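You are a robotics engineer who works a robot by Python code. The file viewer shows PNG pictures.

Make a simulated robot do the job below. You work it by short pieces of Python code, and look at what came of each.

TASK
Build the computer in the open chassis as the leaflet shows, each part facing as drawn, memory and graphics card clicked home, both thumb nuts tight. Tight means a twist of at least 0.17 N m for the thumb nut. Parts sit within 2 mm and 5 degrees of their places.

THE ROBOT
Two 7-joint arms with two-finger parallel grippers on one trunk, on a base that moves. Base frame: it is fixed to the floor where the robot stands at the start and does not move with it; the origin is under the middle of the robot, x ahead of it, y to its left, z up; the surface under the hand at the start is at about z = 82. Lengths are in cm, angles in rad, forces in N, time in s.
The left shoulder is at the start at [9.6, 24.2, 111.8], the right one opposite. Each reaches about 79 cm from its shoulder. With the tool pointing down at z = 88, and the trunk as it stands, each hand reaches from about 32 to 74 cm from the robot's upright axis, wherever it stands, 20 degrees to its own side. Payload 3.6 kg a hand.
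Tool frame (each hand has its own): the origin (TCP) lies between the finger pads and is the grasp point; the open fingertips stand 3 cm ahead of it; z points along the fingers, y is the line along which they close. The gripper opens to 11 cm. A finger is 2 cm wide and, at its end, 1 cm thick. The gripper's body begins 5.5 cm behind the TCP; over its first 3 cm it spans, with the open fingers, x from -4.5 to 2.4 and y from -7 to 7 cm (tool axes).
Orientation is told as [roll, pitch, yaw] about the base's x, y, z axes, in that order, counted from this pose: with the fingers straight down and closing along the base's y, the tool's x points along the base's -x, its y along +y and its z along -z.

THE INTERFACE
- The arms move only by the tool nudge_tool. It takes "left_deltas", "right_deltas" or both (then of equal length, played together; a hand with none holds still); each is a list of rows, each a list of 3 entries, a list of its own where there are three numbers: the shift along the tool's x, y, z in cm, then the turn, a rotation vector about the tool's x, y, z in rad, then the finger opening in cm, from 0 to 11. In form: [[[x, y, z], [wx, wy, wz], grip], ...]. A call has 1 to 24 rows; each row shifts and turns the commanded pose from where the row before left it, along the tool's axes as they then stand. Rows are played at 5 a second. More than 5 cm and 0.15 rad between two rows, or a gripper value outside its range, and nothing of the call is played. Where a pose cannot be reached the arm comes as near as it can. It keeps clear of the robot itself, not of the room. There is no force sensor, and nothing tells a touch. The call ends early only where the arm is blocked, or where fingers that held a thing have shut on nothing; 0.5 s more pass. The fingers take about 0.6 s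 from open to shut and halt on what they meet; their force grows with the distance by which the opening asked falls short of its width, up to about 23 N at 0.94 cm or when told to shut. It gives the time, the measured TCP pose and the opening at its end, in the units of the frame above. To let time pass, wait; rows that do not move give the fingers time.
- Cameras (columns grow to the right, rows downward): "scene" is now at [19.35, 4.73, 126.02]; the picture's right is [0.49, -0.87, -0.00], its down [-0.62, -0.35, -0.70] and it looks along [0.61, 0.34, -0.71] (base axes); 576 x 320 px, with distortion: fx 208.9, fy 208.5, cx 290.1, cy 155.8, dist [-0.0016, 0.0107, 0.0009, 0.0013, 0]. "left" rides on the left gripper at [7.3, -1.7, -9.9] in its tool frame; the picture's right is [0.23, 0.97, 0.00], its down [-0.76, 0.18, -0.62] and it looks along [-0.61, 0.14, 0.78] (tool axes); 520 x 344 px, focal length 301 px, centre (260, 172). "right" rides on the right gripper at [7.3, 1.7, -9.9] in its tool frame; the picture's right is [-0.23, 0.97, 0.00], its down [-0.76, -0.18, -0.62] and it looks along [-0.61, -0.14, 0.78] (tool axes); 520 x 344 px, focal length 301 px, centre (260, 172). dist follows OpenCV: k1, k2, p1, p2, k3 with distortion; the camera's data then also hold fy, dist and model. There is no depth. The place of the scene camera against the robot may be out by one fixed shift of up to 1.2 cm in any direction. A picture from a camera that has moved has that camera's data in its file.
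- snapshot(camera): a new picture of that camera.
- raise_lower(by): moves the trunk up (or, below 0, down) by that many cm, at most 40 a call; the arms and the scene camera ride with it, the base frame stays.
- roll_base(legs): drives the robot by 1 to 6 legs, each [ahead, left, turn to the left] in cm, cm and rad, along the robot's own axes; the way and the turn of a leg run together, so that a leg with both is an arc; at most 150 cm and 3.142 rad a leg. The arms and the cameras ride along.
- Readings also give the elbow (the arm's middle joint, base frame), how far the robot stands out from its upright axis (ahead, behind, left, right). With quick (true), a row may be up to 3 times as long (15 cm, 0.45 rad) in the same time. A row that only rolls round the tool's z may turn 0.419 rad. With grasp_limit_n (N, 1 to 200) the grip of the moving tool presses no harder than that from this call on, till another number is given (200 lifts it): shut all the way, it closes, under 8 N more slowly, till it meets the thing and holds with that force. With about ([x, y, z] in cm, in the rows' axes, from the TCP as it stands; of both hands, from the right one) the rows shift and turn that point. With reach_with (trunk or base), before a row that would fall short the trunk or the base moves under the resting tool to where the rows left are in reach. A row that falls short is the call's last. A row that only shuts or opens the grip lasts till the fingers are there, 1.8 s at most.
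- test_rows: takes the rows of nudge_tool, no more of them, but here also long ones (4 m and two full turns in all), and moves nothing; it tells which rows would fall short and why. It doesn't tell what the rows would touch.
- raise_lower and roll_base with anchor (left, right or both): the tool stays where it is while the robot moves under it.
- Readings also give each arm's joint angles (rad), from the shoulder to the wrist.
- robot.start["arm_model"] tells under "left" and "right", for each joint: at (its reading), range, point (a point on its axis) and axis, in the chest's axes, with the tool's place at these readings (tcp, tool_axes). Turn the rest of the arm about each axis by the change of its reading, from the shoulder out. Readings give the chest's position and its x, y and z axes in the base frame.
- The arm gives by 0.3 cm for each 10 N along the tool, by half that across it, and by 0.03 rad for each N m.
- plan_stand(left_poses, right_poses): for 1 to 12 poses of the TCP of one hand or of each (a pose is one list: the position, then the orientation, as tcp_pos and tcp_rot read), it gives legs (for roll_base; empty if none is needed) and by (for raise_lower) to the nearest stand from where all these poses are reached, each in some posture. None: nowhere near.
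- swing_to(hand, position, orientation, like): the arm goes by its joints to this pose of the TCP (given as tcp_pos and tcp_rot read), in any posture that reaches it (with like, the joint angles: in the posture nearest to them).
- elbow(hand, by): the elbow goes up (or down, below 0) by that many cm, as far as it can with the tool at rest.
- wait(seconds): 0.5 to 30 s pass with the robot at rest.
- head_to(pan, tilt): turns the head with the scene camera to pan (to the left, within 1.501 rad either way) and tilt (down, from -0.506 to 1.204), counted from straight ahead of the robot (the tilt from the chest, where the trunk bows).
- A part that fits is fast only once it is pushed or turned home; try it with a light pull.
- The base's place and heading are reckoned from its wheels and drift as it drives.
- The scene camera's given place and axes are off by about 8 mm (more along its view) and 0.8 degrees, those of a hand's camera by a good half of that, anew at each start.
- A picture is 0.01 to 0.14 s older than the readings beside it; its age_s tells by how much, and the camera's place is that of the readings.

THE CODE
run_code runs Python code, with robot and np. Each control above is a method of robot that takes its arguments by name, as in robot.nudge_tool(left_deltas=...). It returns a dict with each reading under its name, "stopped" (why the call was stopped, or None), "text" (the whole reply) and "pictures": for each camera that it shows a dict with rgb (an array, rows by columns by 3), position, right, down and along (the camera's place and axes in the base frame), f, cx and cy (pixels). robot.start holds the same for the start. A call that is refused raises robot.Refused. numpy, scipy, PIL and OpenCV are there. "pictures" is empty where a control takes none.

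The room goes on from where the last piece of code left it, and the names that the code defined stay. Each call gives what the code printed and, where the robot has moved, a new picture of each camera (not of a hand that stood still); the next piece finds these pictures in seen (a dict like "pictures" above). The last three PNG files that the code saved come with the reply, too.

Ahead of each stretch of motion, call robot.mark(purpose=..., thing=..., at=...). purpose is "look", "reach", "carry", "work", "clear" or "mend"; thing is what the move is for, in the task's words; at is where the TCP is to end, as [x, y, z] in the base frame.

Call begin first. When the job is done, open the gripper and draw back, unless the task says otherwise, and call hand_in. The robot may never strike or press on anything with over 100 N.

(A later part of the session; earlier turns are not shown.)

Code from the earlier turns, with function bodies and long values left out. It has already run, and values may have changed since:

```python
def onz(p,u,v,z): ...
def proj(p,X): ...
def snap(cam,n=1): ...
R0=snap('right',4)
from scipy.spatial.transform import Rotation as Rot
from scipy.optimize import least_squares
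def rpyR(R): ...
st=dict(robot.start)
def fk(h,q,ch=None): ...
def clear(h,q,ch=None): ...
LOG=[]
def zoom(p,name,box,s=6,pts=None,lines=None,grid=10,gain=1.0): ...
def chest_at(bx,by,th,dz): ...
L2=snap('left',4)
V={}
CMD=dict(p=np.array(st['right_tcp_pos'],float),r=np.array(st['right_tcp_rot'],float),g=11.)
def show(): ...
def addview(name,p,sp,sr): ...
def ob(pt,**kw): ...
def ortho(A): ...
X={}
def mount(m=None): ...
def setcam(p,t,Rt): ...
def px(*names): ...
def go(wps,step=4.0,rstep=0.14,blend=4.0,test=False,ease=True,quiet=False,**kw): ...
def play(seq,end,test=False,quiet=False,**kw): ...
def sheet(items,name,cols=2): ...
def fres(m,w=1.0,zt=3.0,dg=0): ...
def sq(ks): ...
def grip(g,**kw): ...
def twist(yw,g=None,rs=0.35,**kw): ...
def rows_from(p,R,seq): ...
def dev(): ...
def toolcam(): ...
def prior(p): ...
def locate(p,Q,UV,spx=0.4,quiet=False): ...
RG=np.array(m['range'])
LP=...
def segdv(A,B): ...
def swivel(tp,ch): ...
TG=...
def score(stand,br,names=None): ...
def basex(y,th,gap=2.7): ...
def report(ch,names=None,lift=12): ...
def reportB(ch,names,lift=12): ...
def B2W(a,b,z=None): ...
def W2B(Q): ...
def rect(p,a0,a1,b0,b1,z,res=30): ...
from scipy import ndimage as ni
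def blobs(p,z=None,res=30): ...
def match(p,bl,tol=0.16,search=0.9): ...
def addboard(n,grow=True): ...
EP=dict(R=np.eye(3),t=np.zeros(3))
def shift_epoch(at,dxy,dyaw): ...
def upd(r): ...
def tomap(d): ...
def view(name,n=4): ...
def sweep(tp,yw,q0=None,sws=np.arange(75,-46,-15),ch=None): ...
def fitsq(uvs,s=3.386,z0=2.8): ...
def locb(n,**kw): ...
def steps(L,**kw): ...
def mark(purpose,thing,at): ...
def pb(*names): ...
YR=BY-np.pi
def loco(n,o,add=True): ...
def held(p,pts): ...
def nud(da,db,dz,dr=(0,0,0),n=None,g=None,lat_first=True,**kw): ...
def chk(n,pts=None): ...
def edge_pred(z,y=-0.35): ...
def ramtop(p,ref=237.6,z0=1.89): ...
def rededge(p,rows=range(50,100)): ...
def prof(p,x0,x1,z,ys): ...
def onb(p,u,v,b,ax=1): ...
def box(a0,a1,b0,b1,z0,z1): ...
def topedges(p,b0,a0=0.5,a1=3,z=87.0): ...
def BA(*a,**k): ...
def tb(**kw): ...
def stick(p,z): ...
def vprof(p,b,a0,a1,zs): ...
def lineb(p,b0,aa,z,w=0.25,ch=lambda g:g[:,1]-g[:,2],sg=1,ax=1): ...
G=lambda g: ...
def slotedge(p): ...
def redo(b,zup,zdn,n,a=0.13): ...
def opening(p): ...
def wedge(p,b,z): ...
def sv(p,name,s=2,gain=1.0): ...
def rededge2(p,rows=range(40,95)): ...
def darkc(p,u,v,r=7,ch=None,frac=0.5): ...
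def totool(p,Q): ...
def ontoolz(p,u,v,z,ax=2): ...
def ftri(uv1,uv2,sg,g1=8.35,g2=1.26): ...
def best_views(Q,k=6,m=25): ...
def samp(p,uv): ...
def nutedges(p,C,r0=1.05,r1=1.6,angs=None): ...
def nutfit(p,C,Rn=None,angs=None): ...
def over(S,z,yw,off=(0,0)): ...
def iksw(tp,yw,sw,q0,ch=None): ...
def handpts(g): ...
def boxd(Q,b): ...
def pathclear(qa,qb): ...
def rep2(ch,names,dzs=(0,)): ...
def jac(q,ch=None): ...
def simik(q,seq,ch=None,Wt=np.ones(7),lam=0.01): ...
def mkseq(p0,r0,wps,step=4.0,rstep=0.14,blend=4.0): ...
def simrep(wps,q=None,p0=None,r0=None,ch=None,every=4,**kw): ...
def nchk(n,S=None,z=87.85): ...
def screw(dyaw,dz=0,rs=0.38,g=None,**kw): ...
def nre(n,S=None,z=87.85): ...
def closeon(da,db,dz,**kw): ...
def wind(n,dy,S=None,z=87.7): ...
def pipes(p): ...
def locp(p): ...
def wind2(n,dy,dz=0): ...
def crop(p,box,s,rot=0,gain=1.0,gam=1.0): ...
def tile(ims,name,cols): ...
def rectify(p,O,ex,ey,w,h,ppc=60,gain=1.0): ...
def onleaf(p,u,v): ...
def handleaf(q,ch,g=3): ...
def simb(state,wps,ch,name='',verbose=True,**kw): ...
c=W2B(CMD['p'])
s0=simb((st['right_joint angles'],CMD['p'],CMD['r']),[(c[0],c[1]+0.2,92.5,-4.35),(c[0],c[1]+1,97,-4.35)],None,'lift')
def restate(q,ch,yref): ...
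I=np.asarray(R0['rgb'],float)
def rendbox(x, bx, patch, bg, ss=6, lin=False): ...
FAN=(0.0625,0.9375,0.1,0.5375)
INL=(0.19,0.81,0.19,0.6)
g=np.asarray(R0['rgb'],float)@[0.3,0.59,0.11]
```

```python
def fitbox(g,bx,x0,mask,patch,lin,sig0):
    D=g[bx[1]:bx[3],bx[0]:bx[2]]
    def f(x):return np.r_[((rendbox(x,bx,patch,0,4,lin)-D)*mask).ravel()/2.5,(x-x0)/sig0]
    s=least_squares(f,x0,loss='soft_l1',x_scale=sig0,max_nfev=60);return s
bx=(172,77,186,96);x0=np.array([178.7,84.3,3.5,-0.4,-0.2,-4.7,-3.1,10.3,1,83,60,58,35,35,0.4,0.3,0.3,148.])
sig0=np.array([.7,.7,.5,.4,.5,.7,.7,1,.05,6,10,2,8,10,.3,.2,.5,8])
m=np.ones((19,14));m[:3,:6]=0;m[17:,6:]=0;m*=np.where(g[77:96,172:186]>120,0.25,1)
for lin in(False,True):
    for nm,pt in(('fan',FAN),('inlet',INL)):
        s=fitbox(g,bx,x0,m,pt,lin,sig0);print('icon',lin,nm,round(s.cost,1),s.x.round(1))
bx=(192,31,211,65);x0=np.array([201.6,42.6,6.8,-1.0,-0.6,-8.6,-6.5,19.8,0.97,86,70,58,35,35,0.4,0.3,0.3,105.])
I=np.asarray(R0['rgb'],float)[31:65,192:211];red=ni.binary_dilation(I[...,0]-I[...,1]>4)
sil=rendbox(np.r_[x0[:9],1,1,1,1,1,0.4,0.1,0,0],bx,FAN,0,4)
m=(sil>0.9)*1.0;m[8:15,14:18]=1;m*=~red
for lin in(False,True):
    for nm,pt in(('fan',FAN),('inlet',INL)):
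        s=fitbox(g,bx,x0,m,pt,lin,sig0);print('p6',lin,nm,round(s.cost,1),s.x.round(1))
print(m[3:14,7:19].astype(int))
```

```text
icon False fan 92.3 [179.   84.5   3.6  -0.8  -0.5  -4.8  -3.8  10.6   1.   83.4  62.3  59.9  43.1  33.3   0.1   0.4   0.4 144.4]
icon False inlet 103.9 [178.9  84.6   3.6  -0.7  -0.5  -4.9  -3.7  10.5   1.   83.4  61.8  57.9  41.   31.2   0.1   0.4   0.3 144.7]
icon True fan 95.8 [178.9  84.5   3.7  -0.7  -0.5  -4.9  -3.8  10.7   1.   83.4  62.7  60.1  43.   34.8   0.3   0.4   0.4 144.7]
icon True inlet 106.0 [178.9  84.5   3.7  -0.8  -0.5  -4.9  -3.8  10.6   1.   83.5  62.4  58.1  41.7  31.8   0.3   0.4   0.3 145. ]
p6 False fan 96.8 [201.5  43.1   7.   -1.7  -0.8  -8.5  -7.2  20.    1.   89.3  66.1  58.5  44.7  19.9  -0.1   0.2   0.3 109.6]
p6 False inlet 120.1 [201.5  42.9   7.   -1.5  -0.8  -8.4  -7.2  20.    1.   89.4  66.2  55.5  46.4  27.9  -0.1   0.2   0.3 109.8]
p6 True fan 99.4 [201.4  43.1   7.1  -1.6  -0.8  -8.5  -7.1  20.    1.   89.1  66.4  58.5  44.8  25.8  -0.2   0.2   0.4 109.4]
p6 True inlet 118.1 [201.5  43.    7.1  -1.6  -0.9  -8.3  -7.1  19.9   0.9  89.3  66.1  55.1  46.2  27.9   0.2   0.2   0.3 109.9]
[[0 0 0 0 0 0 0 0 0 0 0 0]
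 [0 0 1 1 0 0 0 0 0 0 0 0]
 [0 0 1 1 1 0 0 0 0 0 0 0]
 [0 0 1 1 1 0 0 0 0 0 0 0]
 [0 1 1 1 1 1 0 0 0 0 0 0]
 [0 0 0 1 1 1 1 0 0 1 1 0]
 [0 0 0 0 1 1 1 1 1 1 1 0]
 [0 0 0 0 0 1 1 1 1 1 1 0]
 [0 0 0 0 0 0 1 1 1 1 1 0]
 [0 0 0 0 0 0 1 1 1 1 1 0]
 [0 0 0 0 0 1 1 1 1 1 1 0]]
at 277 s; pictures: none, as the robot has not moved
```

```python
def fitfree(g,bx,x0,mask,lin,sig0,pt0):
    D=g[bx[1]:bx[3],bx[0]:bx[2]];y0=np.r_[x0,pt0];sg=np.r_[sig0,.3,.3,.3]
    def f(x):return np.r_[((rendbox(x[:18],bx,(x[18],1-x[18],x[19],x[20]),0,4,lin)-D)*mask).ravel()/2.5,(x-y0)/sg]
    s=least_squares(f,y0,loss='soft_l1',x_scale=sg,max_nfev=80);C=np.linalg.inv(s.jac.T@s.jac);return s,np.sqrt(np.diag(C))[-3:]
for lin in(False,True):
    s,e=fitfree(g,bx,x0,m,lin,sig0,[0.19,0.19,0.6]);print('p6',round(s.cost,1),s.x[-3:],e,s.x[11:15].round(1))
bxi=(172,77,186,96);xi=np.array([178.9,84.5,3.6,-0.7,-0.5,-4.8,-3.8,10.6,1,83,62,58,42,35,0.2,0.4,0.3,145.])
mi=np.ones((19,14));mi[:3,:6]=0;mi[17:,6:]=0;mi*=np.where(g[77:96,172:186]>120,0.25,1)
for lin in(False,True):
    s,e=fitfree(g,bxi,xi,mi,lin,sig0,[0.19,0.19,0.6]);print('icon',round(s.cost,1),s.x[-3:],e,s.x[11:15].round(1))
print('fan',FAN,'inlet',INL)
```

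```text
p6 93.0 [-0.037  0.107  0.46 ] [0.014 0.016 0.043] [57.6 43.6 24.6 -0.2]
p6 90.7 [-0.032  0.106  0.472] [0.017 0.014 0.035] [57.9 43.6 27.7  0.3]
icon 89.2 [0.029 0.074 0.502] [0.05  0.056 0.036] [59.9 43.5 33.8  0.1]
icon 92.2 [0.075 0.044 0.492] [0.053 0.078 0.035] [59.5 42.9 33.7  0.3]
fan (0.0625, 0.9375, 0.1, 0.5375) inlet (0.19, 0.81, 0.19, 0.6)
at 277 s; pictures: none, as the robot has not moved
```

```python
YQ=YR+np.pi/2
def allseq(s,ch):
    s=simb(s,[(11,-28,101,-3.6),(11,-55,101,-2.2),(6.2,-68.6,99,YQ),(5.85,-68.6,93.1,YQ)],ch,'d1')
    s=simb(s,[(5.85,-68.6,98.5,YQ),(7,-57,104,YQ),(11,-45,104,YQ),(11,-30,104,YQ),(0,-21,101,YQ),(-10.5,-21.5,99,YQ),(-10.5,-21.5,93.2,YQ)],ch,'bayB')
    s=simb(s,[(-10.5,-21.5,98,YQ),(0,-21,99,YQ),(11,-30,99,YQ),(10.55,-68.5,99,YQ),(10.55,-68.5,93.1,YQ)],ch,'d2')
    s=simb(s,[(10.55,-68.6,98.5,YQ),(11,-55,104,YQ),(11,-30,104,YQ),(0,-21,105,YQ),(-14.7,-21.5,105,YQ),(-14.7,-21.5,93.2,YQ)],ch,'bayF')
    s=simb(s,[(-14.7,-21.5,98,YQ),(0,-21,99,-2),(11,-30,98,-2.7),(11.56,-40.5,96,YR),(11.56,-40.5,90.6,YR)],ch,'psu')
    s=simb(s,[(11.56,-40.5,98,YR),(13,-30,99,-2),(8,-24,99,-0.8),(1.42,-23.44,98,0.157),(1.42,-23.44,90.6,0.157)],ch,'pb')
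    s=simb(s,[(1.42,-23.44,97,0.157),(12,-30,98,-0.4),(26,-58.6,97,YQ),(26,-58.6,91.3,YQ)],ch,'gpu')
    s=simb(s,[(26,-58.6,102,YQ),(12,-30,104,YQ),(-8,-12,104,YQ),(-11,-0.5,100,YQ),(-11,-0.5,92,YQ)],ch,'gs')
for x_,y_,th,dz in((-4.4,20,1.3,15),(-3.4,13.5,1.4,14),(-2.8,10,1.495,14),(-2.8,10,1.4,14),(-3.6,15,1.3,14)):
    ch=chest_at(x_,y_,th,dz);s=restate(s0[0],ch,-4.35);print(x_,y_,th,dz,W2B(s[1]).round(1),s[2].round(2));allseq(s,ch)
```

```text
-4.4 20 1.3 15 [  6.   -9.9 102.9] [-0.01 -0.03 -4.54]
   d1     25 [ 1.15  2.29 -2.19  1.59 -1.21  0.73 -1.71] clr [28.3  9.7  8.3  4.6] err 0.00 lim [] minq2 2.03
   bayB   27 [-1.05  2.03  0.43  2.29 -2.24  1.05  0.5 ] clr [22.8 10.5  8.3  3.3] err 0.01 lim [] minq2 1.71
   d2     25 [ 1.06  2.13 -2.17  1.39 -0.95  0.75 -1.89] clr [22.  13.4 11.8  5.6] err 0.01 lim [] minq2 1.68
   bayF   29 [-0.97  2.43  0.22  2.38 -2.31  0.73  1.05] clr [27.5 14.3 11.9  4.6] err 0.10 lim [4] minq2 2.13
   psu    18 [-0.14  1.91 -0.88  1.73 -1.29  0.54  0.78] clr [26.1 13.6 11.8  7.4] err 0.01 lim [] minq2 1.91
   pb     28 [-0.86  2.05  0.07  1.95 -1.82  0.72 -1.51] clr [24.8 11.5 11.8  6.3] err 0.00 lim [] minq2 1.95
   gpu    20 [ 0.24  1.53 -1.33  0.56 -0.8   1.2  -2.08] clr [16.3 12.1 11.4  6.7] err 0.01 lim [] minq2 1.53
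   gs     31 [-1.15  2.57  0.61  1.72 -1.57  0.91  0.23] clr [18.  17.9 12.8  5.4] err 4.22 lim [1, 2] minq2 1.59
-3.4 13.5 1.4 14 [  3.2 -10.7 101.5] [-0.01 -0.02 -4.44]
   d1     25 [ 1.12  2.37 -2.17  1.73 -1.3   0.68 -1.52] clr [27.2  9.7  8.3  4.6] err 0.00 lim [] minq2 2.03
   bayB   27 [-0.99  2.07  0.43  2.22 -2.11  1.03  0.51] clr [23.  10.5  8.3  3.3] err 0.00 lim [] minq2 1.78
   d2     25 [ 1.05  2.23 -2.15  1.55 -1.04  0.71 -1.7 ] clr [21.6 13.6 11.8  5.6] err 0.00 lim [] minq2 1.71
   bayF   29 [-0.9   2.47  0.2   2.3  -2.09  0.65  1.  ] clr [27.8 14.4 11.9  4.6] err 0.01 lim [] minq2 2.13
   psu    18 [-0.11  1.95 -0.91  1.77 -1.27  0.54  0.87] clr [25.5 13.6 11.8  7.4] err 0.00 lim [] minq2 1.95
   pb     28 [-0.83  2.04  0.09  1.91 -1.74  0.76 -1.52] clr [23.9 11.4 11.8  6.3] err 0.01 lim [] minq2 1.98
   gpu    20 [ 0.39  1.67 -1.6   0.8  -0.63  1.05 -1.96] clr [19.1 12.  11.4  6.7] err 0.00 lim [] minq2 1.67
   gs     31 [-1.15  2.57  0.61  1.58 -1.46  0.95  0.14] clr [20.3 20.5 12.8  5.4] err 4.07 lim [1, 2] minq2 1.71
-2.8 10 1.495 14 [ -0.   -9.1 101.5] [-0.01 -0.02 -4.34]
   d1     26 [ 1.15  2.45 -2.22  1.77 -1.34  0.67 -1.45] clr [27.2  9.7  8.3  4.6] err 0.01 lim [] minq2 2.03
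   bayB   27 [-0.96  2.    0.41  2.19 -2.1   1.05  0.49] clr [21.7 10.5  8.3  3.3] err 0.01 lim [2] minq2 1.72
   d2     25 [ 1.09  2.3  -2.21  1.59 -1.08  0.69 -1.63] clr [20.2 13.6 11.8  5.6] err 0.01 lim [] minq2 1.65
   bayF   29 [-0.87  2.44  0.15  2.26 -2.03  0.62  0.99] clr [28.1 14.4 11.9  4.6] err 0.01 lim [] minq2 2.14
   psu    18 [-0.04  1.96 -1.03  1.77 -1.18  0.49  0.87] clr [25.7 13.6 11.8  7.4] err 0.00 lim [] minq2 1.96
   pb     28 [-0.76  1.95  0.05  1.88 -1.77  0.82 -1.53] clr [23.2 11.2 11.8  6.3] err 0.01 lim [] minq2 1.95
   gpu    20 [ 0.57  1.71 -1.9   0.85 -0.48  1.   -1.98] clr [19.9 11.8 11.4  6.7] err 0.01 lim [] minq2 1.71
   gs     31 [-1.15  2.57  0.53  1.49 -1.34  0.92  0.09] clr [20.9 20.5 12.8  5.4] err 3.10 lim [1, 2] minq2 1.76
-2.8 10 1.4 14 [  3.2 -14.3 101.5] [-0.01 -0.02 -4.44]
   d1     25 [ 1.01  2.31 -2.11  1.82 -1.3   0.6  -1.36] clr [26.8  9.7  8.3  4.6] err 0.01 lim [] minq2 2.02
   bayB   27 [-1.02  2.21  0.46  2.11 -1.97  0.95  0.51] clr [24.  10.5  8.3  3.3] err 0.00 lim [] minq2 1.85
   d2     25 [ 0.94  2.19 -2.06  1.64 -1.05  0.64 -1.56] clr [22.8 13.7 11.8  5.6] err 0.01 lim [] minq2 1.78
   bayF   29 [-0.93  2.57  0.24  2.19 -1.89  0.59  0.9 ] clr [28.3 14.5 11.9  4.6] err 0.01 lim [2] minq2 2.09
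   psu    18 [-0.25  1.93 -0.7   1.74 -1.34  0.6   0.96] clr [25.  13.6 11.8  7.4] err 0.01 lim [2] minq2 1.93
   pb     28 [-0.94  2.14  0.2   1.82 -1.62  0.74 -1.55] clr [24.  11.4 11.8  6.3] err 0.01 lim [] minq2 1.97
   gpu    20 [ 0.28  1.69 -1.38  0.89 -0.77  1.02 -1.81] clr [19.7 12.  11.4  6.7] err 0.01 lim [] minq2 1.69
   gs     31 [-1.15  2.57  0.65  1.53 -1.45  1.02  0.08] clr [20.8 20.5 12.8  5.4] err 6.70 lim [1, 2] minq2 1.73
-3.6 15 1.3 14 [  6.  -14.9 101.5] [-0.01 -0.02 -4.54]
   d1     25 [ 1.    2.26 -2.07  1.74 -1.25  0.65 -1.5 ] clr [27.1  9.7  8.3  4.6] err 0.00 lim [] minq2 2.03
   bayB   27 [-1.03  2.23  0.46  2.18 -2.04  0.95  0.52] clr [24.1 10.5  8.3  3.3] err 0.00 lim [] minq2 1.87
   d2     25 [ 0.91  2.13 -2.01  1.56 -1.01  0.69 -1.68] clr [23.4 13.6 11.8  5.6] err 0.01 lim [] minq2 1.80
   bayF   29 [-0.95  2.57  0.28  2.26 -2.03  0.64  0.95] clr [28.  14.4 11.9  4.6] err 0.01 lim [2] minq2 2.10
   psu    18 [-0.27  1.92 -0.63  1.74 -1.4   0.64  0.91] clr [24.9 13.6 11.8  7.4] err 0.01 lim [2] minq2 1.92
   pb     28 [-0.94  2.18  0.19  1.87 -1.67  0.72 -1.54] clr [24.3 11.4 11.8  6.3] err 0.01 lim [] minq2 1.96
   gpu    20 [ 0.15  1.62 -1.1   0.79 -0.97  1.12 -1.85] clr [18.1 12.1 11.4  6.7] err 0.01 lim [] minq2 1.62
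   gs     31 [-1.15  2.57  0.7   1.64 -1.55  1.03  0.13] clr [19.4 19.3 12.8  5.4] err 6.84 lim [1, 2] minq2 1.67
at 277 s; pictures: none, as the robot has not moved
```

```python
def allseq(s,ch):
    s=simb(s,[(11,-28,101,-3.6),(11,-55,101,-2.2),(6.2,-68.6,99,YQ),(5.85,-68.6,93.1,YQ)],ch,'d1')
    s=simb(s,[(5.85,-68.6,97.5,YQ),(7,-57,103.5,YQ),(11,-45,104,YQ),(11,-30,104,YQ),(0,-21,100,YQ),(-14.7,-21.5,99,YQ),(-14.7,-21.5,93.2,YQ)],ch,'bayF')
    s=simb(s,[(-14.7,-21.5,98,YQ),(0,-21,99,YQ),(11,-30,99,YQ),(10.55,-68.5,99,YQ),(10.55,-68.5,93.1,YQ)],ch,'d2')
    s=simb(s,[(10.55,-68.6,97.5,YQ),(11,-55,104,YQ),(11,-30,104,YQ),(0,-21,100,YQ),(-10.5,-21.5,99,YQ),(-10.5,-21.5,93.2,YQ)],ch,'bayB')
    s=simb(s,[(-10.5,-21.5,98,YQ),(0,-21,99,-2),(11,-30,98,-2.7),(11.56,-40.5,96,YR),(11.56,-40.5,90.6,YR)],ch,'psu')
    s=simb(s,[(11.56,-40.5,98,YR),(13,-30,99,-2),(8,-24,99,-0.8),(1.42,-23.44,98,0.157),(1.42,-23.44,90.6,0.157)],ch,'pb')
    s=simb(s,[(1.42,-23.44,97,0.157),(12,-30,98,-0.4),(26,-58.6,97,YQ),(26,-58.6,91.3,YQ)],ch,'gpu')
    s=simb(s,[(26,-58.6,102,YQ),(12,-30,104,YQ),(-8,-12,104,YQ),(-11,-0.5,100,YQ),(-11,-0.5,92,YQ)],ch,'gs')
s0=simb((st['right_joint angles'],CMD['p'],CMD['r']),[(c[0],c[1]+0.2,92.5,-4.35),(c[0],c[1]+0.6,101,-4.35),(3,0,101.5,-4.1)],None,'lift')
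for x_,y_,th,dz in((-3.2,12,1.4,10.3),(-2.8,10,1.495,10.3),(-2.8,10,1.4,10.3),(-2.4,7,1.495,10.3)):
    ch=chest_at(x_,y_,th,dz);s=restate(s0[0],ch,-4.35);print(x_,y_,th,dz,W2B(s[1]).round(1),s[2].round(2));allseq(s,ch)
print([ (l['time'],l['robot x, y, heading']) for i,l in enumerate(LOG) if i and abs(np.array(l['robot x, y, heading'])-LOG[i-1]['robot x, y, heading']).max()>0.3])
```

```text
lift   7 [-0.39  2.2  -0.03  1.81 -1.35  1.06  2.38] clr [27.  31.9 35.1 24.6] err 0.00 lim [] minq2 2.20
-3.2 12 1.4 10.3 [  5.3 -19.5 101. ] [ 0.01  0.01 -4.19]
   d1     23 [ 1.13  2.48 -2.06  1.81 -1.38  0.81 -1.52] clr [24.8  9.6  8.3  4.6] err 0.00 lim [2] minq2 2.08
   bayF   28 [-0.86  2.2   0.44  2.35 -2.06  1.04  0.68] clr [21.9 10.5  8.3  3.5] err 0.01 lim [2] minq2 1.92
   d2     27 [ 1.05  2.33 -2.03  1.62 -1.16  0.81 -1.66] clr [21.4 13.2 11.8  5.6] err 0.01 lim [] minq2 1.87
   bayB   26 [-0.68  2.34  0.14  2.27 -1.84  0.74  0.6 ] clr [24.9 14.1 11.8  4.5] err 0.01 lim [] minq2 2.15
   psu    17 [ 0.13  2.01 -1.01  1.84 -1.34  0.65  0.87] clr [23.4 13.6 11.8  7.9] err 0.01 lim [] minq2 2.01
   pb     28 [-0.62  2.    0.04  1.97 -1.76  0.9  -1.58] clr [21.1 10.8 11.8  6.3] err 0.00 lim [] minq2 2.00
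   gpu    20 [ 0.55  1.79 -1.61  0.94 -0.79  1.07 -1.87] clr [18.2 11.5 11.4  6.7] err 0.01 lim [] minq2 1.79
   gs     31 [-1.15  2.57  0.73  1.52 -1.52  1.1   0.09] clr [19.1 19.8 12.8  5.4] err 1.60 lim [1, 2] minq2 1.83
-2.8 10 1.495 10.3 [  2.8 -16.2 101. ] [ 0.01  0.01 -4.09]
   d1     23 [ 1.01  2.48 -2.16  1.8  -1.09  0.64 -1.63] clr [24.9  9.7  8.3  4.6] err 0.00 lim [2] minq2 2.10
   bayF   28 [-0.66  2.56  0.02  2.36 -1.89  0.49  1.  ] clr [27.5 10.6  8.3  3.5] err 0.01 lim [2] minq2 2.48
   d2     27 [ 1.03  2.38 -2.13  1.62 -1.02  0.75 -1.72] clr [25.9 13.4 11.8  5.6] err 0.01 lim [2] minq2 2.17
   bayB   26 [-0.61  2.57 -0.13  2.28 -1.66  0.37  0.74] clr [26.8 14.2 11.8  4.6] err 0.00 lim [2] minq2 2.32
   psu    17 [-0.01  2.1  -1.08  1.85 -0.95  0.46  0.7 ] clr [24.5 13.6 11.8  7.9] err 0.00 lim [2] minq2 2.10
   pb     28 [-0.44  1.98 -0.18  1.98 -1.72  0.85 -1.57] clr [21.6 11.  11.8  6.3] err 0.00 lim [] minq2 1.98
   gpu    20 [ 0.69  1.83 -1.88  0.94 -0.63  1.04 -1.94] clr [18.6 11.8 11.4  6.7] err 0.01 lim [] minq2 1.83
   gs     31 [-1.12  2.57  0.6   1.47 -1.38  1.01  0.07] clr [19.4 20.4 12.8  5.4] err 0.00 lim [2] minq2 1.87
-2.8 10 1.4 10.3 [  5.3 -21.5 101. ] [ 0.01  0.01 -4.19]
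   d1     23 [ 1.08  2.45 -2.03  1.86 -1.39  0.77 -1.43] clr [24.6  9.7  8.3  4.6] err 0.01 lim [] minq2 2.07
   bayF   28 [-0.87  2.28  0.45  2.28 -1.98  0.99  0.67] clr [22.5 10.6  8.3  3.5] err 0.01 lim [2] minq2 1.94
   d2     27 [ 1.    2.32 -1.99  1.68 -1.17  0.78 -1.58] clr [21.5 13.4 11.8  5.6] err 0.01 lim [] minq2 1.89
   bayB   26 [-0.72  2.4   0.18  2.21 -1.74  0.71  0.56] clr [25.2 14.2 11.8  4.6] err 0.01 lim [] minq2 2.14
   psu    17 [ 0.05  2.   -0.89  1.83 -1.35  0.68  0.92] clr [23.1 13.6 11.8  7.9] err 0.01 lim [] minq2 2.00
   pb     28 [-0.71  2.08  0.12  1.92 -1.68  0.87 -1.58] clr [21.4 10.9 11.8  6.3] err 0.00 lim [] minq2 2.02
   gpu    20 [ 0.48  1.8  -1.5   0.98 -0.84  1.05 -1.8 ] clr [18.5 11.6 11.4  6.7] err 0.00 lim [] minq2 1.80
   gs     31 [-1.15  2.57  0.76  1.49 -1.52  1.13  0.06] clr [19.4 20.2 12.8  5.4] err 3.23 lim [1, 2] minq2 1.83
-2.4 7 1.495 10.3 [  2.7 -19.2 101. ] [ 0.01  0.01 -4.09]
   d1     23 [ 1.    2.47 -2.1   1.87 -1.22  0.65 -1.45] clr [24.6  9.7  8.3  4.6] err 0.00 lim [2] minq2 2.08
   bayF   28 [-0.7   2.57  0.1   2.26 -1.71  0.53  0.83] clr [27.4 10.6  8.3  3.5] err 0.01 lim [2] minq2 2.30
   d2     27 [ 0.96  2.35 -2.07  1.69 -1.04  0.7  -1.61] clr [25.2 13.6 11.8  5.6] err 0.01 lim [2] minq2 2.13
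   bayB   26 [-0.66  2.57 -0.04  2.19 -1.48  0.43  0.56] clr [26.9 14.4 11.8  4.6] err 0.01 lim [2] minq2 2.28
   psu    17 [-0.11  2.09 -0.94  1.82 -0.99  0.49  0.78] clr [24.2 13.6 11.8  7.9] err 0.00 lim [2] minq2 2.09
   pb     28 [-0.61  2.06 -0.03  1.9  -1.62  0.82 -1.58] clr [21.9 11.1 11.8  6.3] err 0.01 lim [] minq2 2.06
   gpu    20 [ 0.57  1.83 -1.71  0.99 -0.69  1.02 -1.83] clr [18.9 11.8 11.4  6.7] err 0.00 lim [] minq2 1.83
   gs     31 [-1.15  2.57  0.67  1.39 -1.4   1.09  0.01] clr [19.8 20.5 12.8  5.4] err 1.69 lim [1, 2] minq2 1.87
[(12.9, [-5.52, 26.36, 1.108]), (44.4, [-5.36, 26.21, 1.495])]
at 277 s; pictures: none, as the robot has not moved
```

```python
for k in('S1','S2','S3','S4','S5','S6','S9','L2'):
    p=globals()[k];print(k,np.round(p['position']),np.round(p['along'],2))
L=snap('left');tile([crop(L,(0,0,520,344),2),crop(L2,(0,0,520,344),2)],'a.png',1);print(L['position'],L['along'],L['right'])
```

```text
S1 [ 13.   5. 141.] [ 0.61  0.34 -0.71]
S2 [ 11.   2. 138.] [ 0.34  0.11 -0.93]
S3 [  6.  11. 143.] [ 0.06  0.82 -0.56]
S4 [  6.  34. 142.] [ 0.69  0.26 -0.68]
S5 [  6.  34. 142.] [ 0.69  0.26 -0.68]
S6 [  2.  39. 137.] [ 0.54  0.49 -0.68]
S9 [  2.  39. 137.] [ 0.54  0.49 -0.68]
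L2 [ 20.  59. 120.] [ 0.15 -0.6  -0.78]
[-62.91  51.07 115.63] [ 0.613  0.102 -0.783] [-0.157  0.988  0.006]
at 277 s; pictures: a.png
```

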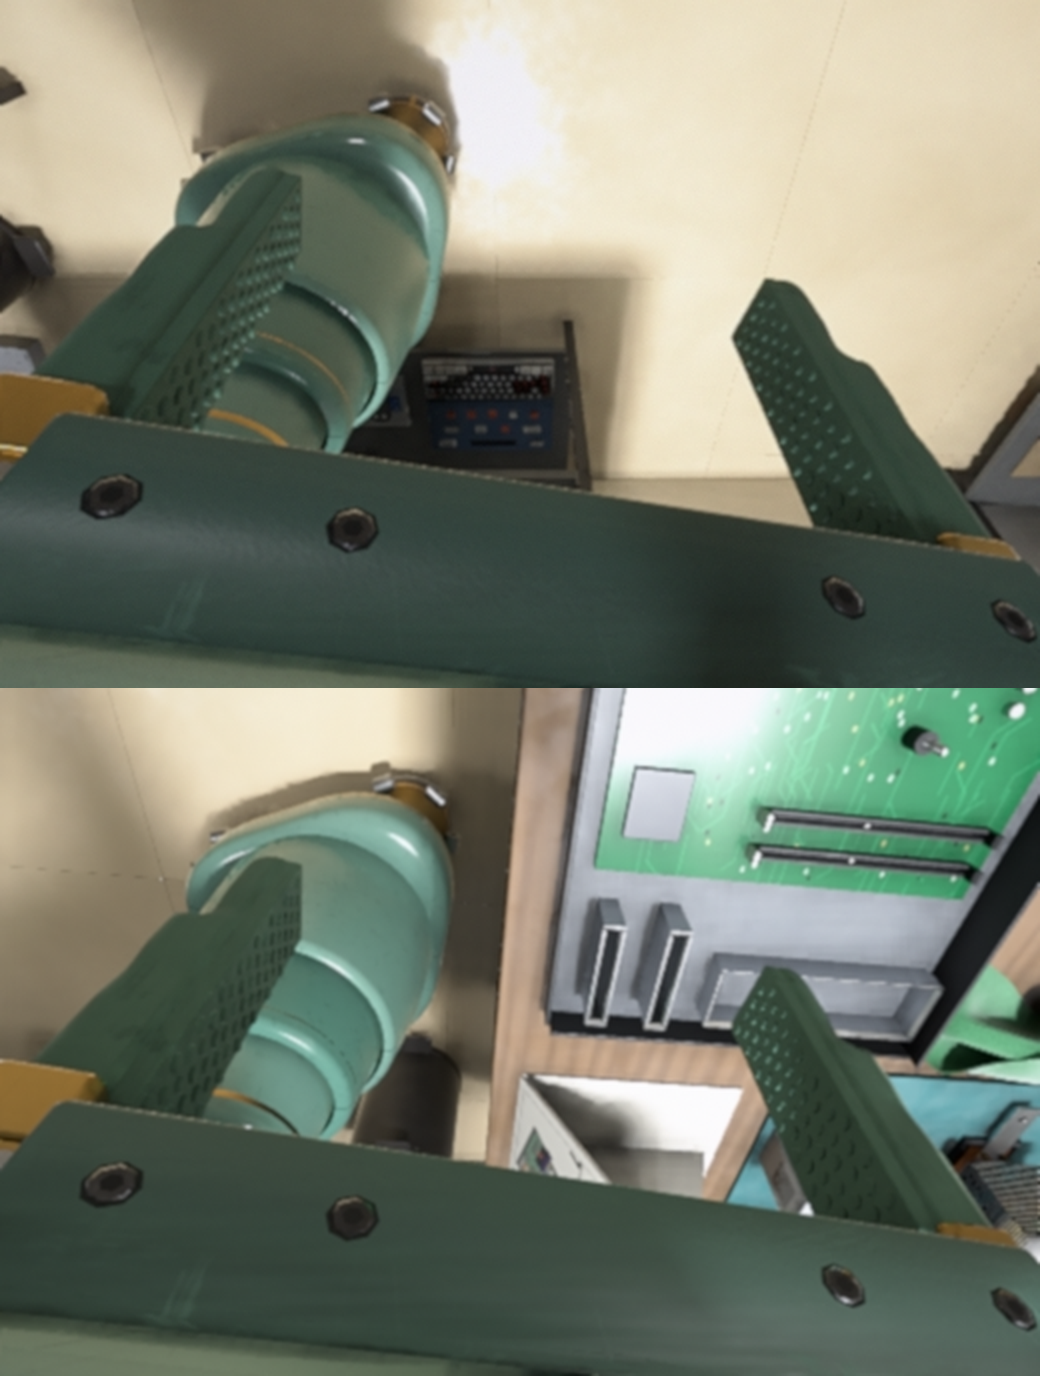

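```python
for uv in((26,128),(20,114),(11,43),(0,33),(0,0),(100,0),(100,76),(205,52)):print(uv,onz(L,*uv,0).round(0),onz(L,*uv,10).round(0))
print(onz(L2,208,175,0).round(0))
Q=np.array([[-54,9,0],[-54,-5,0],[-45,0,0]]);print(proj(L,Q))
```

```text
(26, 128) [ 19. -39.   0.] [ 12. -31.  10.]
(20, 114) [ 12. -39.   0.] [  6. -31.  10.]
(11, 43) [-18. -33.  -0.] [-22. -25.  10.]
(0, 33) [-21. -35.   0.] [-24. -28.  10.]
(0, 0) [-32. -32.   0.] [-35. -24.  10.]
(100, 0) [-37.   1.   0.] [-39.   6.  10.]
(100, 76) [-10.  -3.   0.] [-15.   2.  10.]
(205, 52) [-26.  37.   0.] [-29.  38.  10.]
[ 17. -41.  -0.]
[[116.431 -57.864]
 [ 68.001 -67.068]
 [ 91.055 -28.437]]
at 277 s; pictures: none, as the robot has not moved
```

```python
c=W2B(CMD['p'])
mark('clear','second thumb nut',B2W(2,3,101))
grip(2.85)
go([(B2W(c[0],c[1]+0.15,92.3),-4.35,2.85),(B2W(c[0],c[1]+0.6,100.5),-4.2,2.85),(B2W(2,3,101.3),-4.05,2.85)],step=3,blend=1.5)
p=view('e0')
mark('look','room for the step',CMD['p'])
r=upd(robot.head_to(pan=1.5,tilt=0.35));s=tomap(snap('scene'));
zoom(s,'a.png',(0,0,576,320),2,pts=[[-54,9,135],[-54,9,0],[-53,36,105],[-60,0,135],[-60,0,0]],grid=50)
```

```text
t 278.1 stop None pos [40.76, 69.4, 90.53] rot [-0.007, 0.002, 1.9311] g 2.84 | cmd [40.882 69.463 90.392] [ 0.    0.   -4.35] 
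   q [-0.955, 2.361, 0.241, 1.592, -1.243, 0.791, 2.796] elb [42.31, 49.82, 131.06] {'upper': 27.1, 'fore': 32.2, 'hand': 41.1, 'cam': 33.9} [[0.349, -5.76]]
t 279.8 stop None pos [42.9, 66.0, 101.23] rot [-0.002, -0.004, 2.2331] g 2.84 | cmd [ 43.066  66.346 101.3  ] [ 0.    0.   -4.05] 
   q [-0.508, 2.243, 0.087, 1.756, -1.326, 1.066, 2.36] elb [44.41, 42.16, 136.76] {'upper': 27.3, 'fore': 32.7, 'hand': 37.8, 'cam': 31.2} [[0.698, -5.236]]
at 282 s; pictures: scene, right, a.png
```

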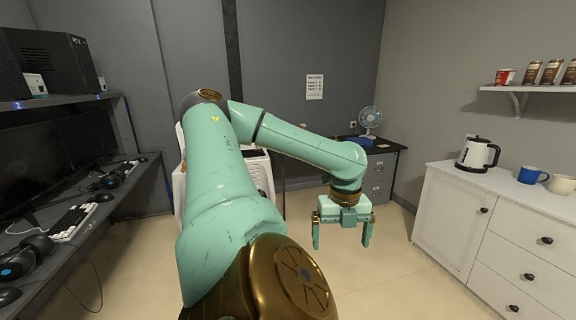

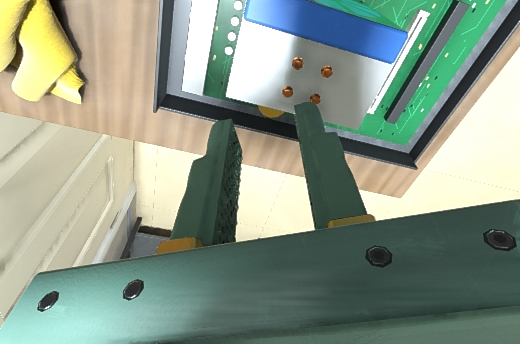

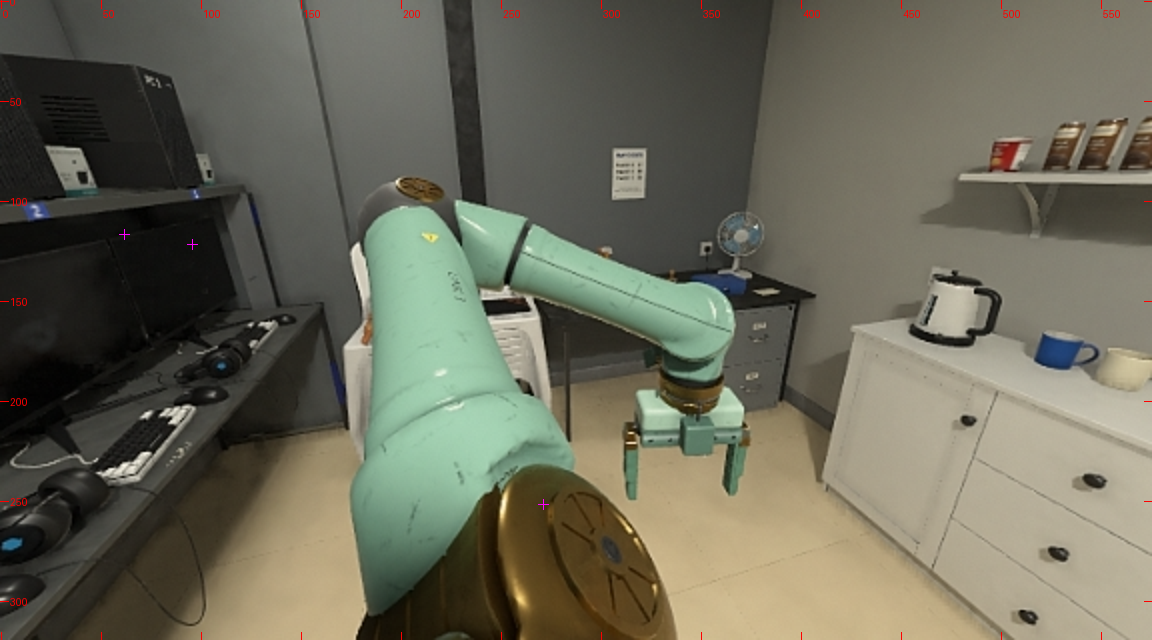

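```python
for z in(70,75,80):print(z,[onz(s,*uv,z).round(0).tolist() for uv in((161,152),(80,235),(5,312))])
print(onz(s,172,214,0).round(0),[onz(s,*uv,125).round(0).tolist() for uv in((122,93),(0,103))])
```

```text
70 [[-241.0, -67.0, 70.0], [-114.0, -54.0, 70.0], [-79.0, -49.0, 70.0]]
75 [[-225.0, -60.0, 75.0], [-107.0, -47.0, 75.0], [-74.0, -43.0, 75.0]]
80 [[-209.0, -53.0, 80.0], [-100.0, -41.0, 80.0], [-70.0, -37.0, 80.0]]
[-231.  -65.    0.] [[-322.0, -133.0, 125.0], [-194.0, -137.0, 125.0]]
at 282 s; pictures: none, as the robot has not moved
```

```python
mark('reach','drive',B2W(5.85,-68.6,93.1))
upd(robot.head_to(pan=-0.72,tilt=0.75))
b0=np.array(st['robot x, y, heading']);tcp0=np.array(st['right_tcp_pos'])
r=upd(robot.roll_base(legs=[[-16.0,-3.4,0.0]]));print(r['stopped'],[l for l in r['text'].split('\n') if not l.startswith(('left_','right_','chest'))])
b1=np.array(st['robot x, y, heading']);dth=b1[2]-b0[2]
Rz=Rot.from_euler('z',dth).as_matrix();B0=EP['R']@[b0[0],b0[1],0]+EP['t'];B1=EP['R']@[b1[0],b1[1],0]+EP['t']
CMD['p']=Rz@(CMD['p']-B0)+B1;CMD['r']=CMD['r']+[0,0,dth];show()
p=locb('e1');print(W2B(p['T']),W2B(prior(p)[0]),W2B(CMD['p']));zoom(p,'a.png',(0,0,520,344),2,pts=[X[k] for k in X if k[0] in 'bp'],grid=50)
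```

```text
None ['time: 286.7', 'trunk travel left (down, up): [-34.0, 42.4]', 'robot x, y, heading: [-3.06, 10.49, 1.496]', 'stands out: [49.2, 32.8, 62.0, 55.6]', 'head pan, tilt: [-0.719, 0.749]']
t 286.7 stop None pos [44.86, 50.4, 101.26] rot [-0.002, -0.002, 2.2351] g 2.84 | cmd [ 45.187  50.665 101.3  ] [ 0.     0.    -4.049] 
   q [-0.508, 2.243, 0.086, 1.754, -1.326, 1.068, 2.358] elb [46.36, 26.56, 136.48] {'upper': 25.7, 'fore': 23.9, 'hand': 22.0, 'cam': 16.0} [[0.698, -5.236]]
located [ 44.937  50.33  101.224] [-0.    -0.001  2.234] shift [ 0.031 -0.11   0.004] rms 0.14 n 36
[  1.343 -13.112 101.224] [  1.329 -12.998 101.22 ] [  1.642 -12.82  101.3  ]
at 287 s; pictures: scene, right, left, a.png
```

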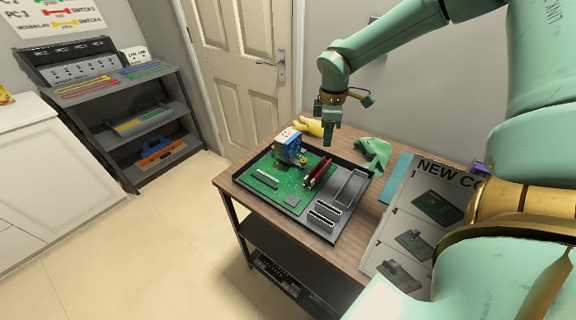

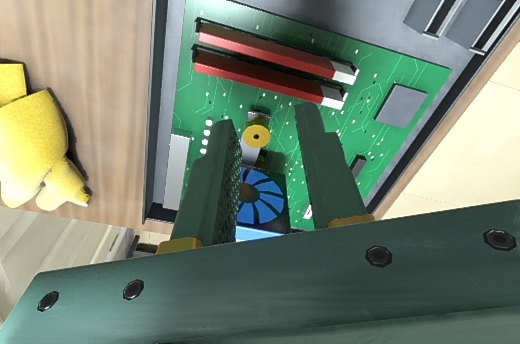

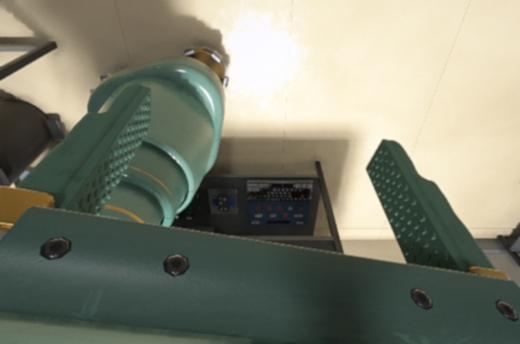

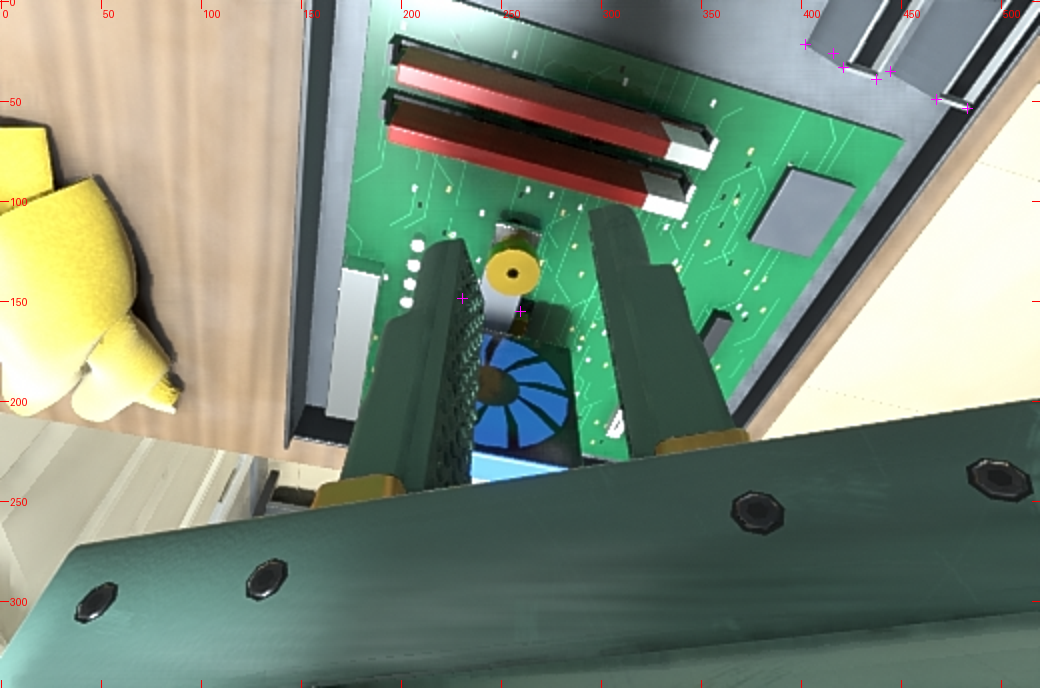

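```python
shift_epoch(CMD['p'],(0.0,-0.08),0)
def cur():return (np.array(st['right_joint angles']),CMD['p'].copy(),CMD['r'].copy())
def gob(wps,**kw):return go([(B2W(*w[:3]),w[3],w[4]) for w in wps],**kw)
w=[(11.5,-28,100.5,-3.3,2.6),(11.5,-54,99.5,-2.05,2.6),(6.1,-68.5,98.3,YQ,2.6)]
s=simb(cur(),w,None,'d1',blend=6);simb(s,[(5.85,-68.6,93.1,YQ)],None,'down')
gob(w,step=4,rstep=0.145,blend=6)
p=view('d1');print(W2B(p['T']),rpyR(p['RT']));zoom(p,'a.png',(0,0,520,344),3,pts=[X[k] for k in X if k.startswith(('d1','d2','h1','h2'))],grid=50)
```

```text
d1     21 [ 0.92  2.57 -2.04  1.81 -1.07  0.79 -1.72] clr [24.8 13.4  8.5  4.8] err 0.00 lim [2] minq2 2.06
   down   2 [ 1.01  2.46 -2.16  1.77 -1.09  0.66 -1.64] clr [27.9  9.7  8.3  6. ] err 0.00 lim [] minq2 2.46
t 291.8 stop None pos [58.16, -3.89, 98.14] rot [0.0, 0.005, -1.4169] g 2.55 | cmd [58.295 -3.634 98.3  ] [ 0.     0.    -1.414] 
   q [0.902, 2.559, -2.054, 1.805, -1.009, 0.763, -1.756] elb [38.73, -5.15, 138.72] {'upper': 29.3, 'fore': 13.2, 'hand': 8.5, 'cam': 10.1} [[6.283, -1.222]]
[  5.934 -68.695  98.121] [ 0.001  0.006 -1.417]
at 292 s; pictures: scene, right, a.png
```

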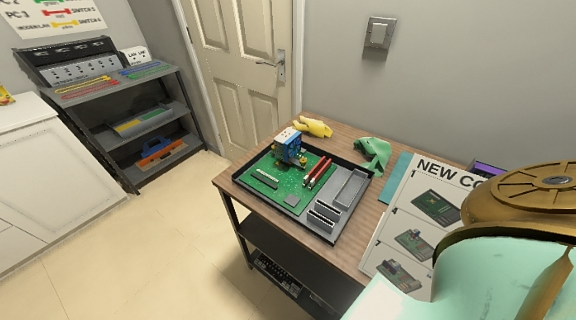

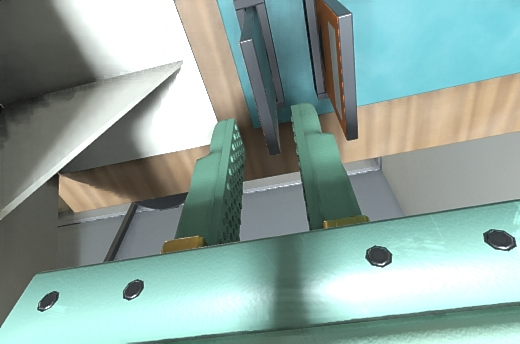

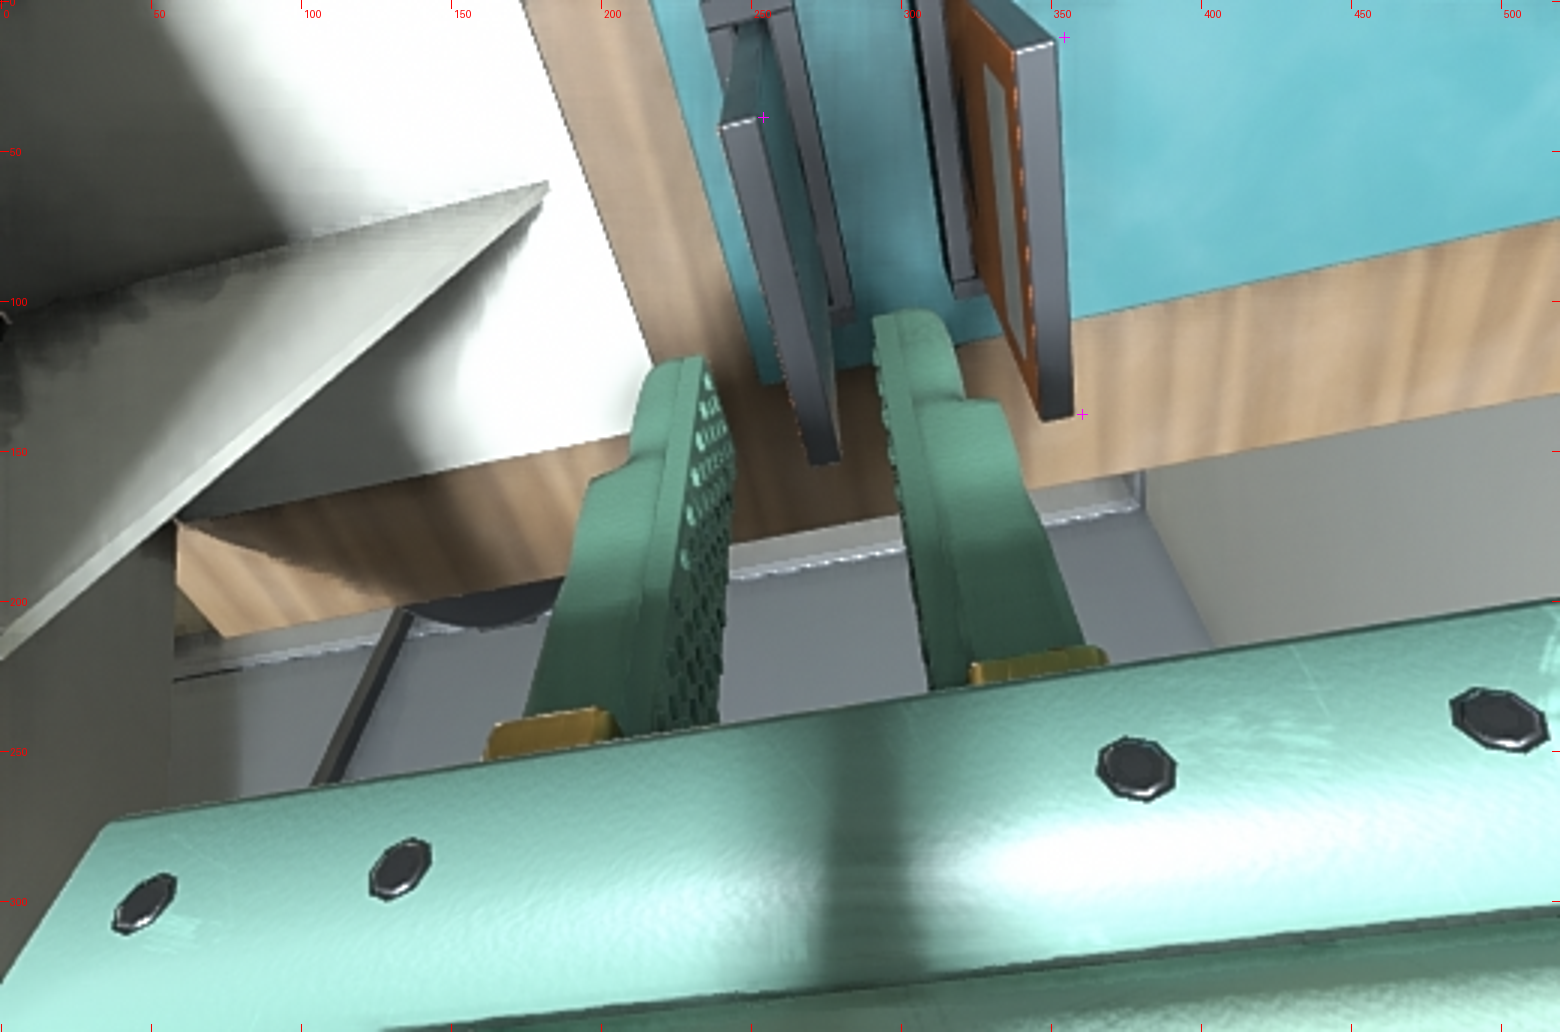

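```python
sheet([('d1',(230,28,262,52),20,dict(gain=1.4,grid=5)),('d1',(258,140,290,164),20,dict(gain=2,grid=5)),('d1',(328,4,360,28),20,dict(gain=1.4,grid=5)),('d1',(336,126,368,150),20,dict(gain=1.4,grid=5))],'a.png',2)
```

```text
at 292 s; pictures: a.png
```

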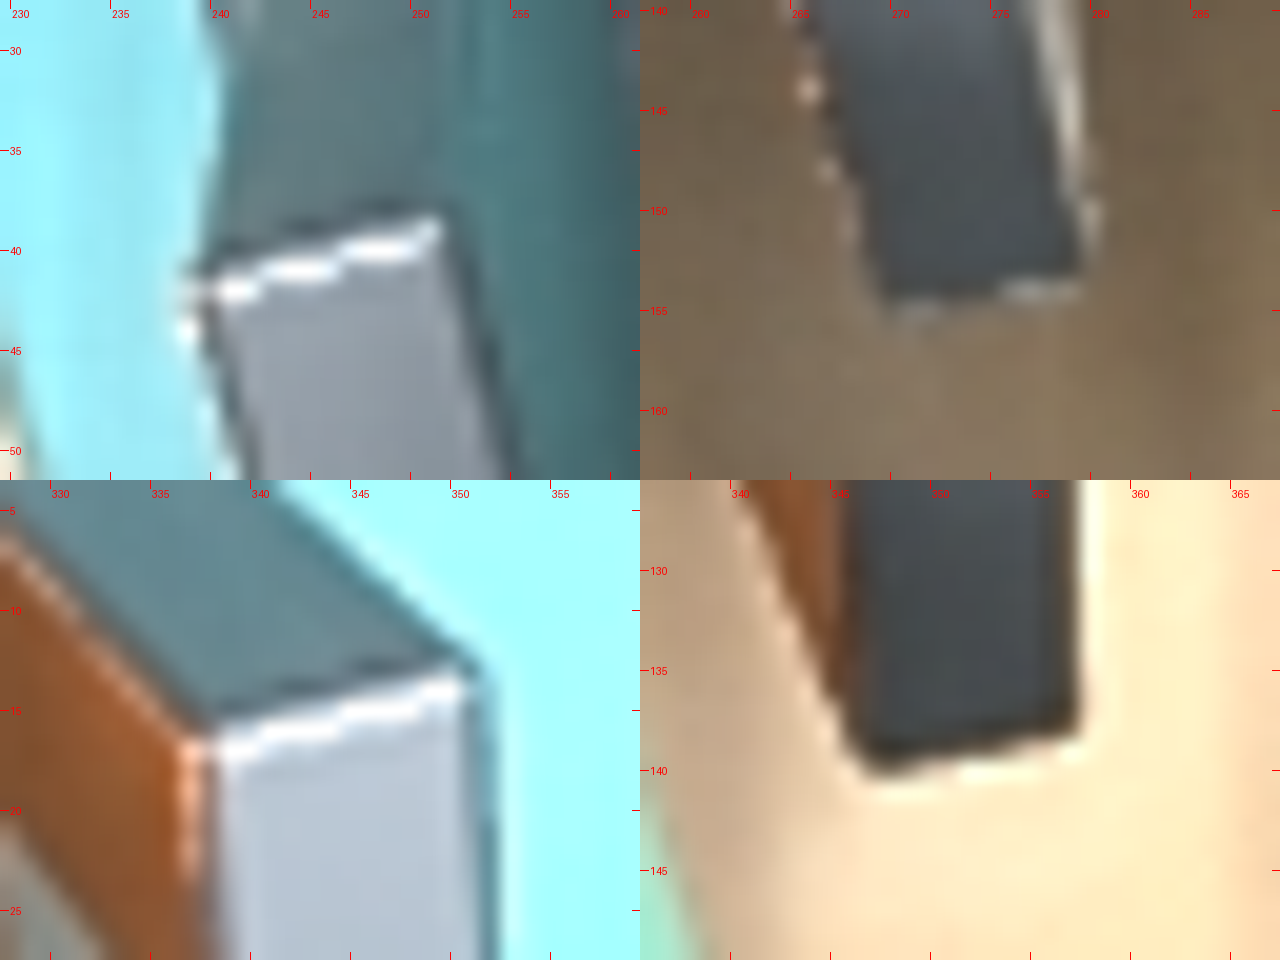

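```python
p=V['d1']
DC=dict(d1=[(238.8,42),(252.3,38.8),(269,155.2),(279.8,153.8)],d2=[(337.2,16.8),(352,13.2),(346.5,140.5),(357.6,138.6)])
for k,uvs in DC.items():
    Q=np.array([W2B(onz(p,*uv,92.45)) for uv in uvs]);print(k,Q.round(2).tolist(),Q.mean(0).round(2),'len',np.linalg.norm(Q[:2].mean(0)-Q[2:].mean(0)).round(3),'ang',((Q[:2,0].mean()-Q[2:,0].mean())/7).round(4))
```

```text
d1 [[5.41, -65.13, 92.45], [6.09, -65.14, 92.45], [5.38, -72.05, 92.45], [6.05, -72.1, 92.45]] [  5.73 -68.6   92.45] len 6.938 ang 0.0051
d2 [[10.15, -65.14, 92.45], [10.82, -65.14, 92.45], [10.14, -72.08, 92.45], [10.8, -72.1, 92.45]] [ 10.48 -68.62  92.45] len 6.954 ang 0.0018
at 292 s; pictures: none, as the robot has not moved
```

```python
gob([(5.88,-68.45,96.3,YQ,2.4),(5.88,-68.45,93.25,YQ,1.8)],step=2,blend=1)
p=view('d2');print(W2B(p['T']),rpyR(p['RT']))
D1=np.array([onz(V['d1'],*uv,92.38) for uv in DC['d1']]);D2=np.array([onz(V['d1'],*uv,92.38) for uv in DC['d2']])
zoom(p,'a.png',(200,20,420,230),5,pts=np.r_[D1,D2],gain=1.3)
```

```text
t 293.0 stop None pos [57.76, -3.75, 93.01] rot [-0.004, 0.007, -1.4139] g 1.77 | cmd [58.07  -3.619 93.25 ] [ 0.     0.    -1.414] 
   q [0.934, 2.423, -2.185, 1.775, -0.916, 0.586, -1.733] elb [41.8, -4.41, 135.97] {'upper': 27.8, 'fore': 9.5, 'hand': 8.1, 'cam': 10.5} [[6.283, -1.396]]
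[  5.585 -68.496  92.917] [-0.003  0.008 -1.414]
at 293 s; pictures: scene, right, a.png
```

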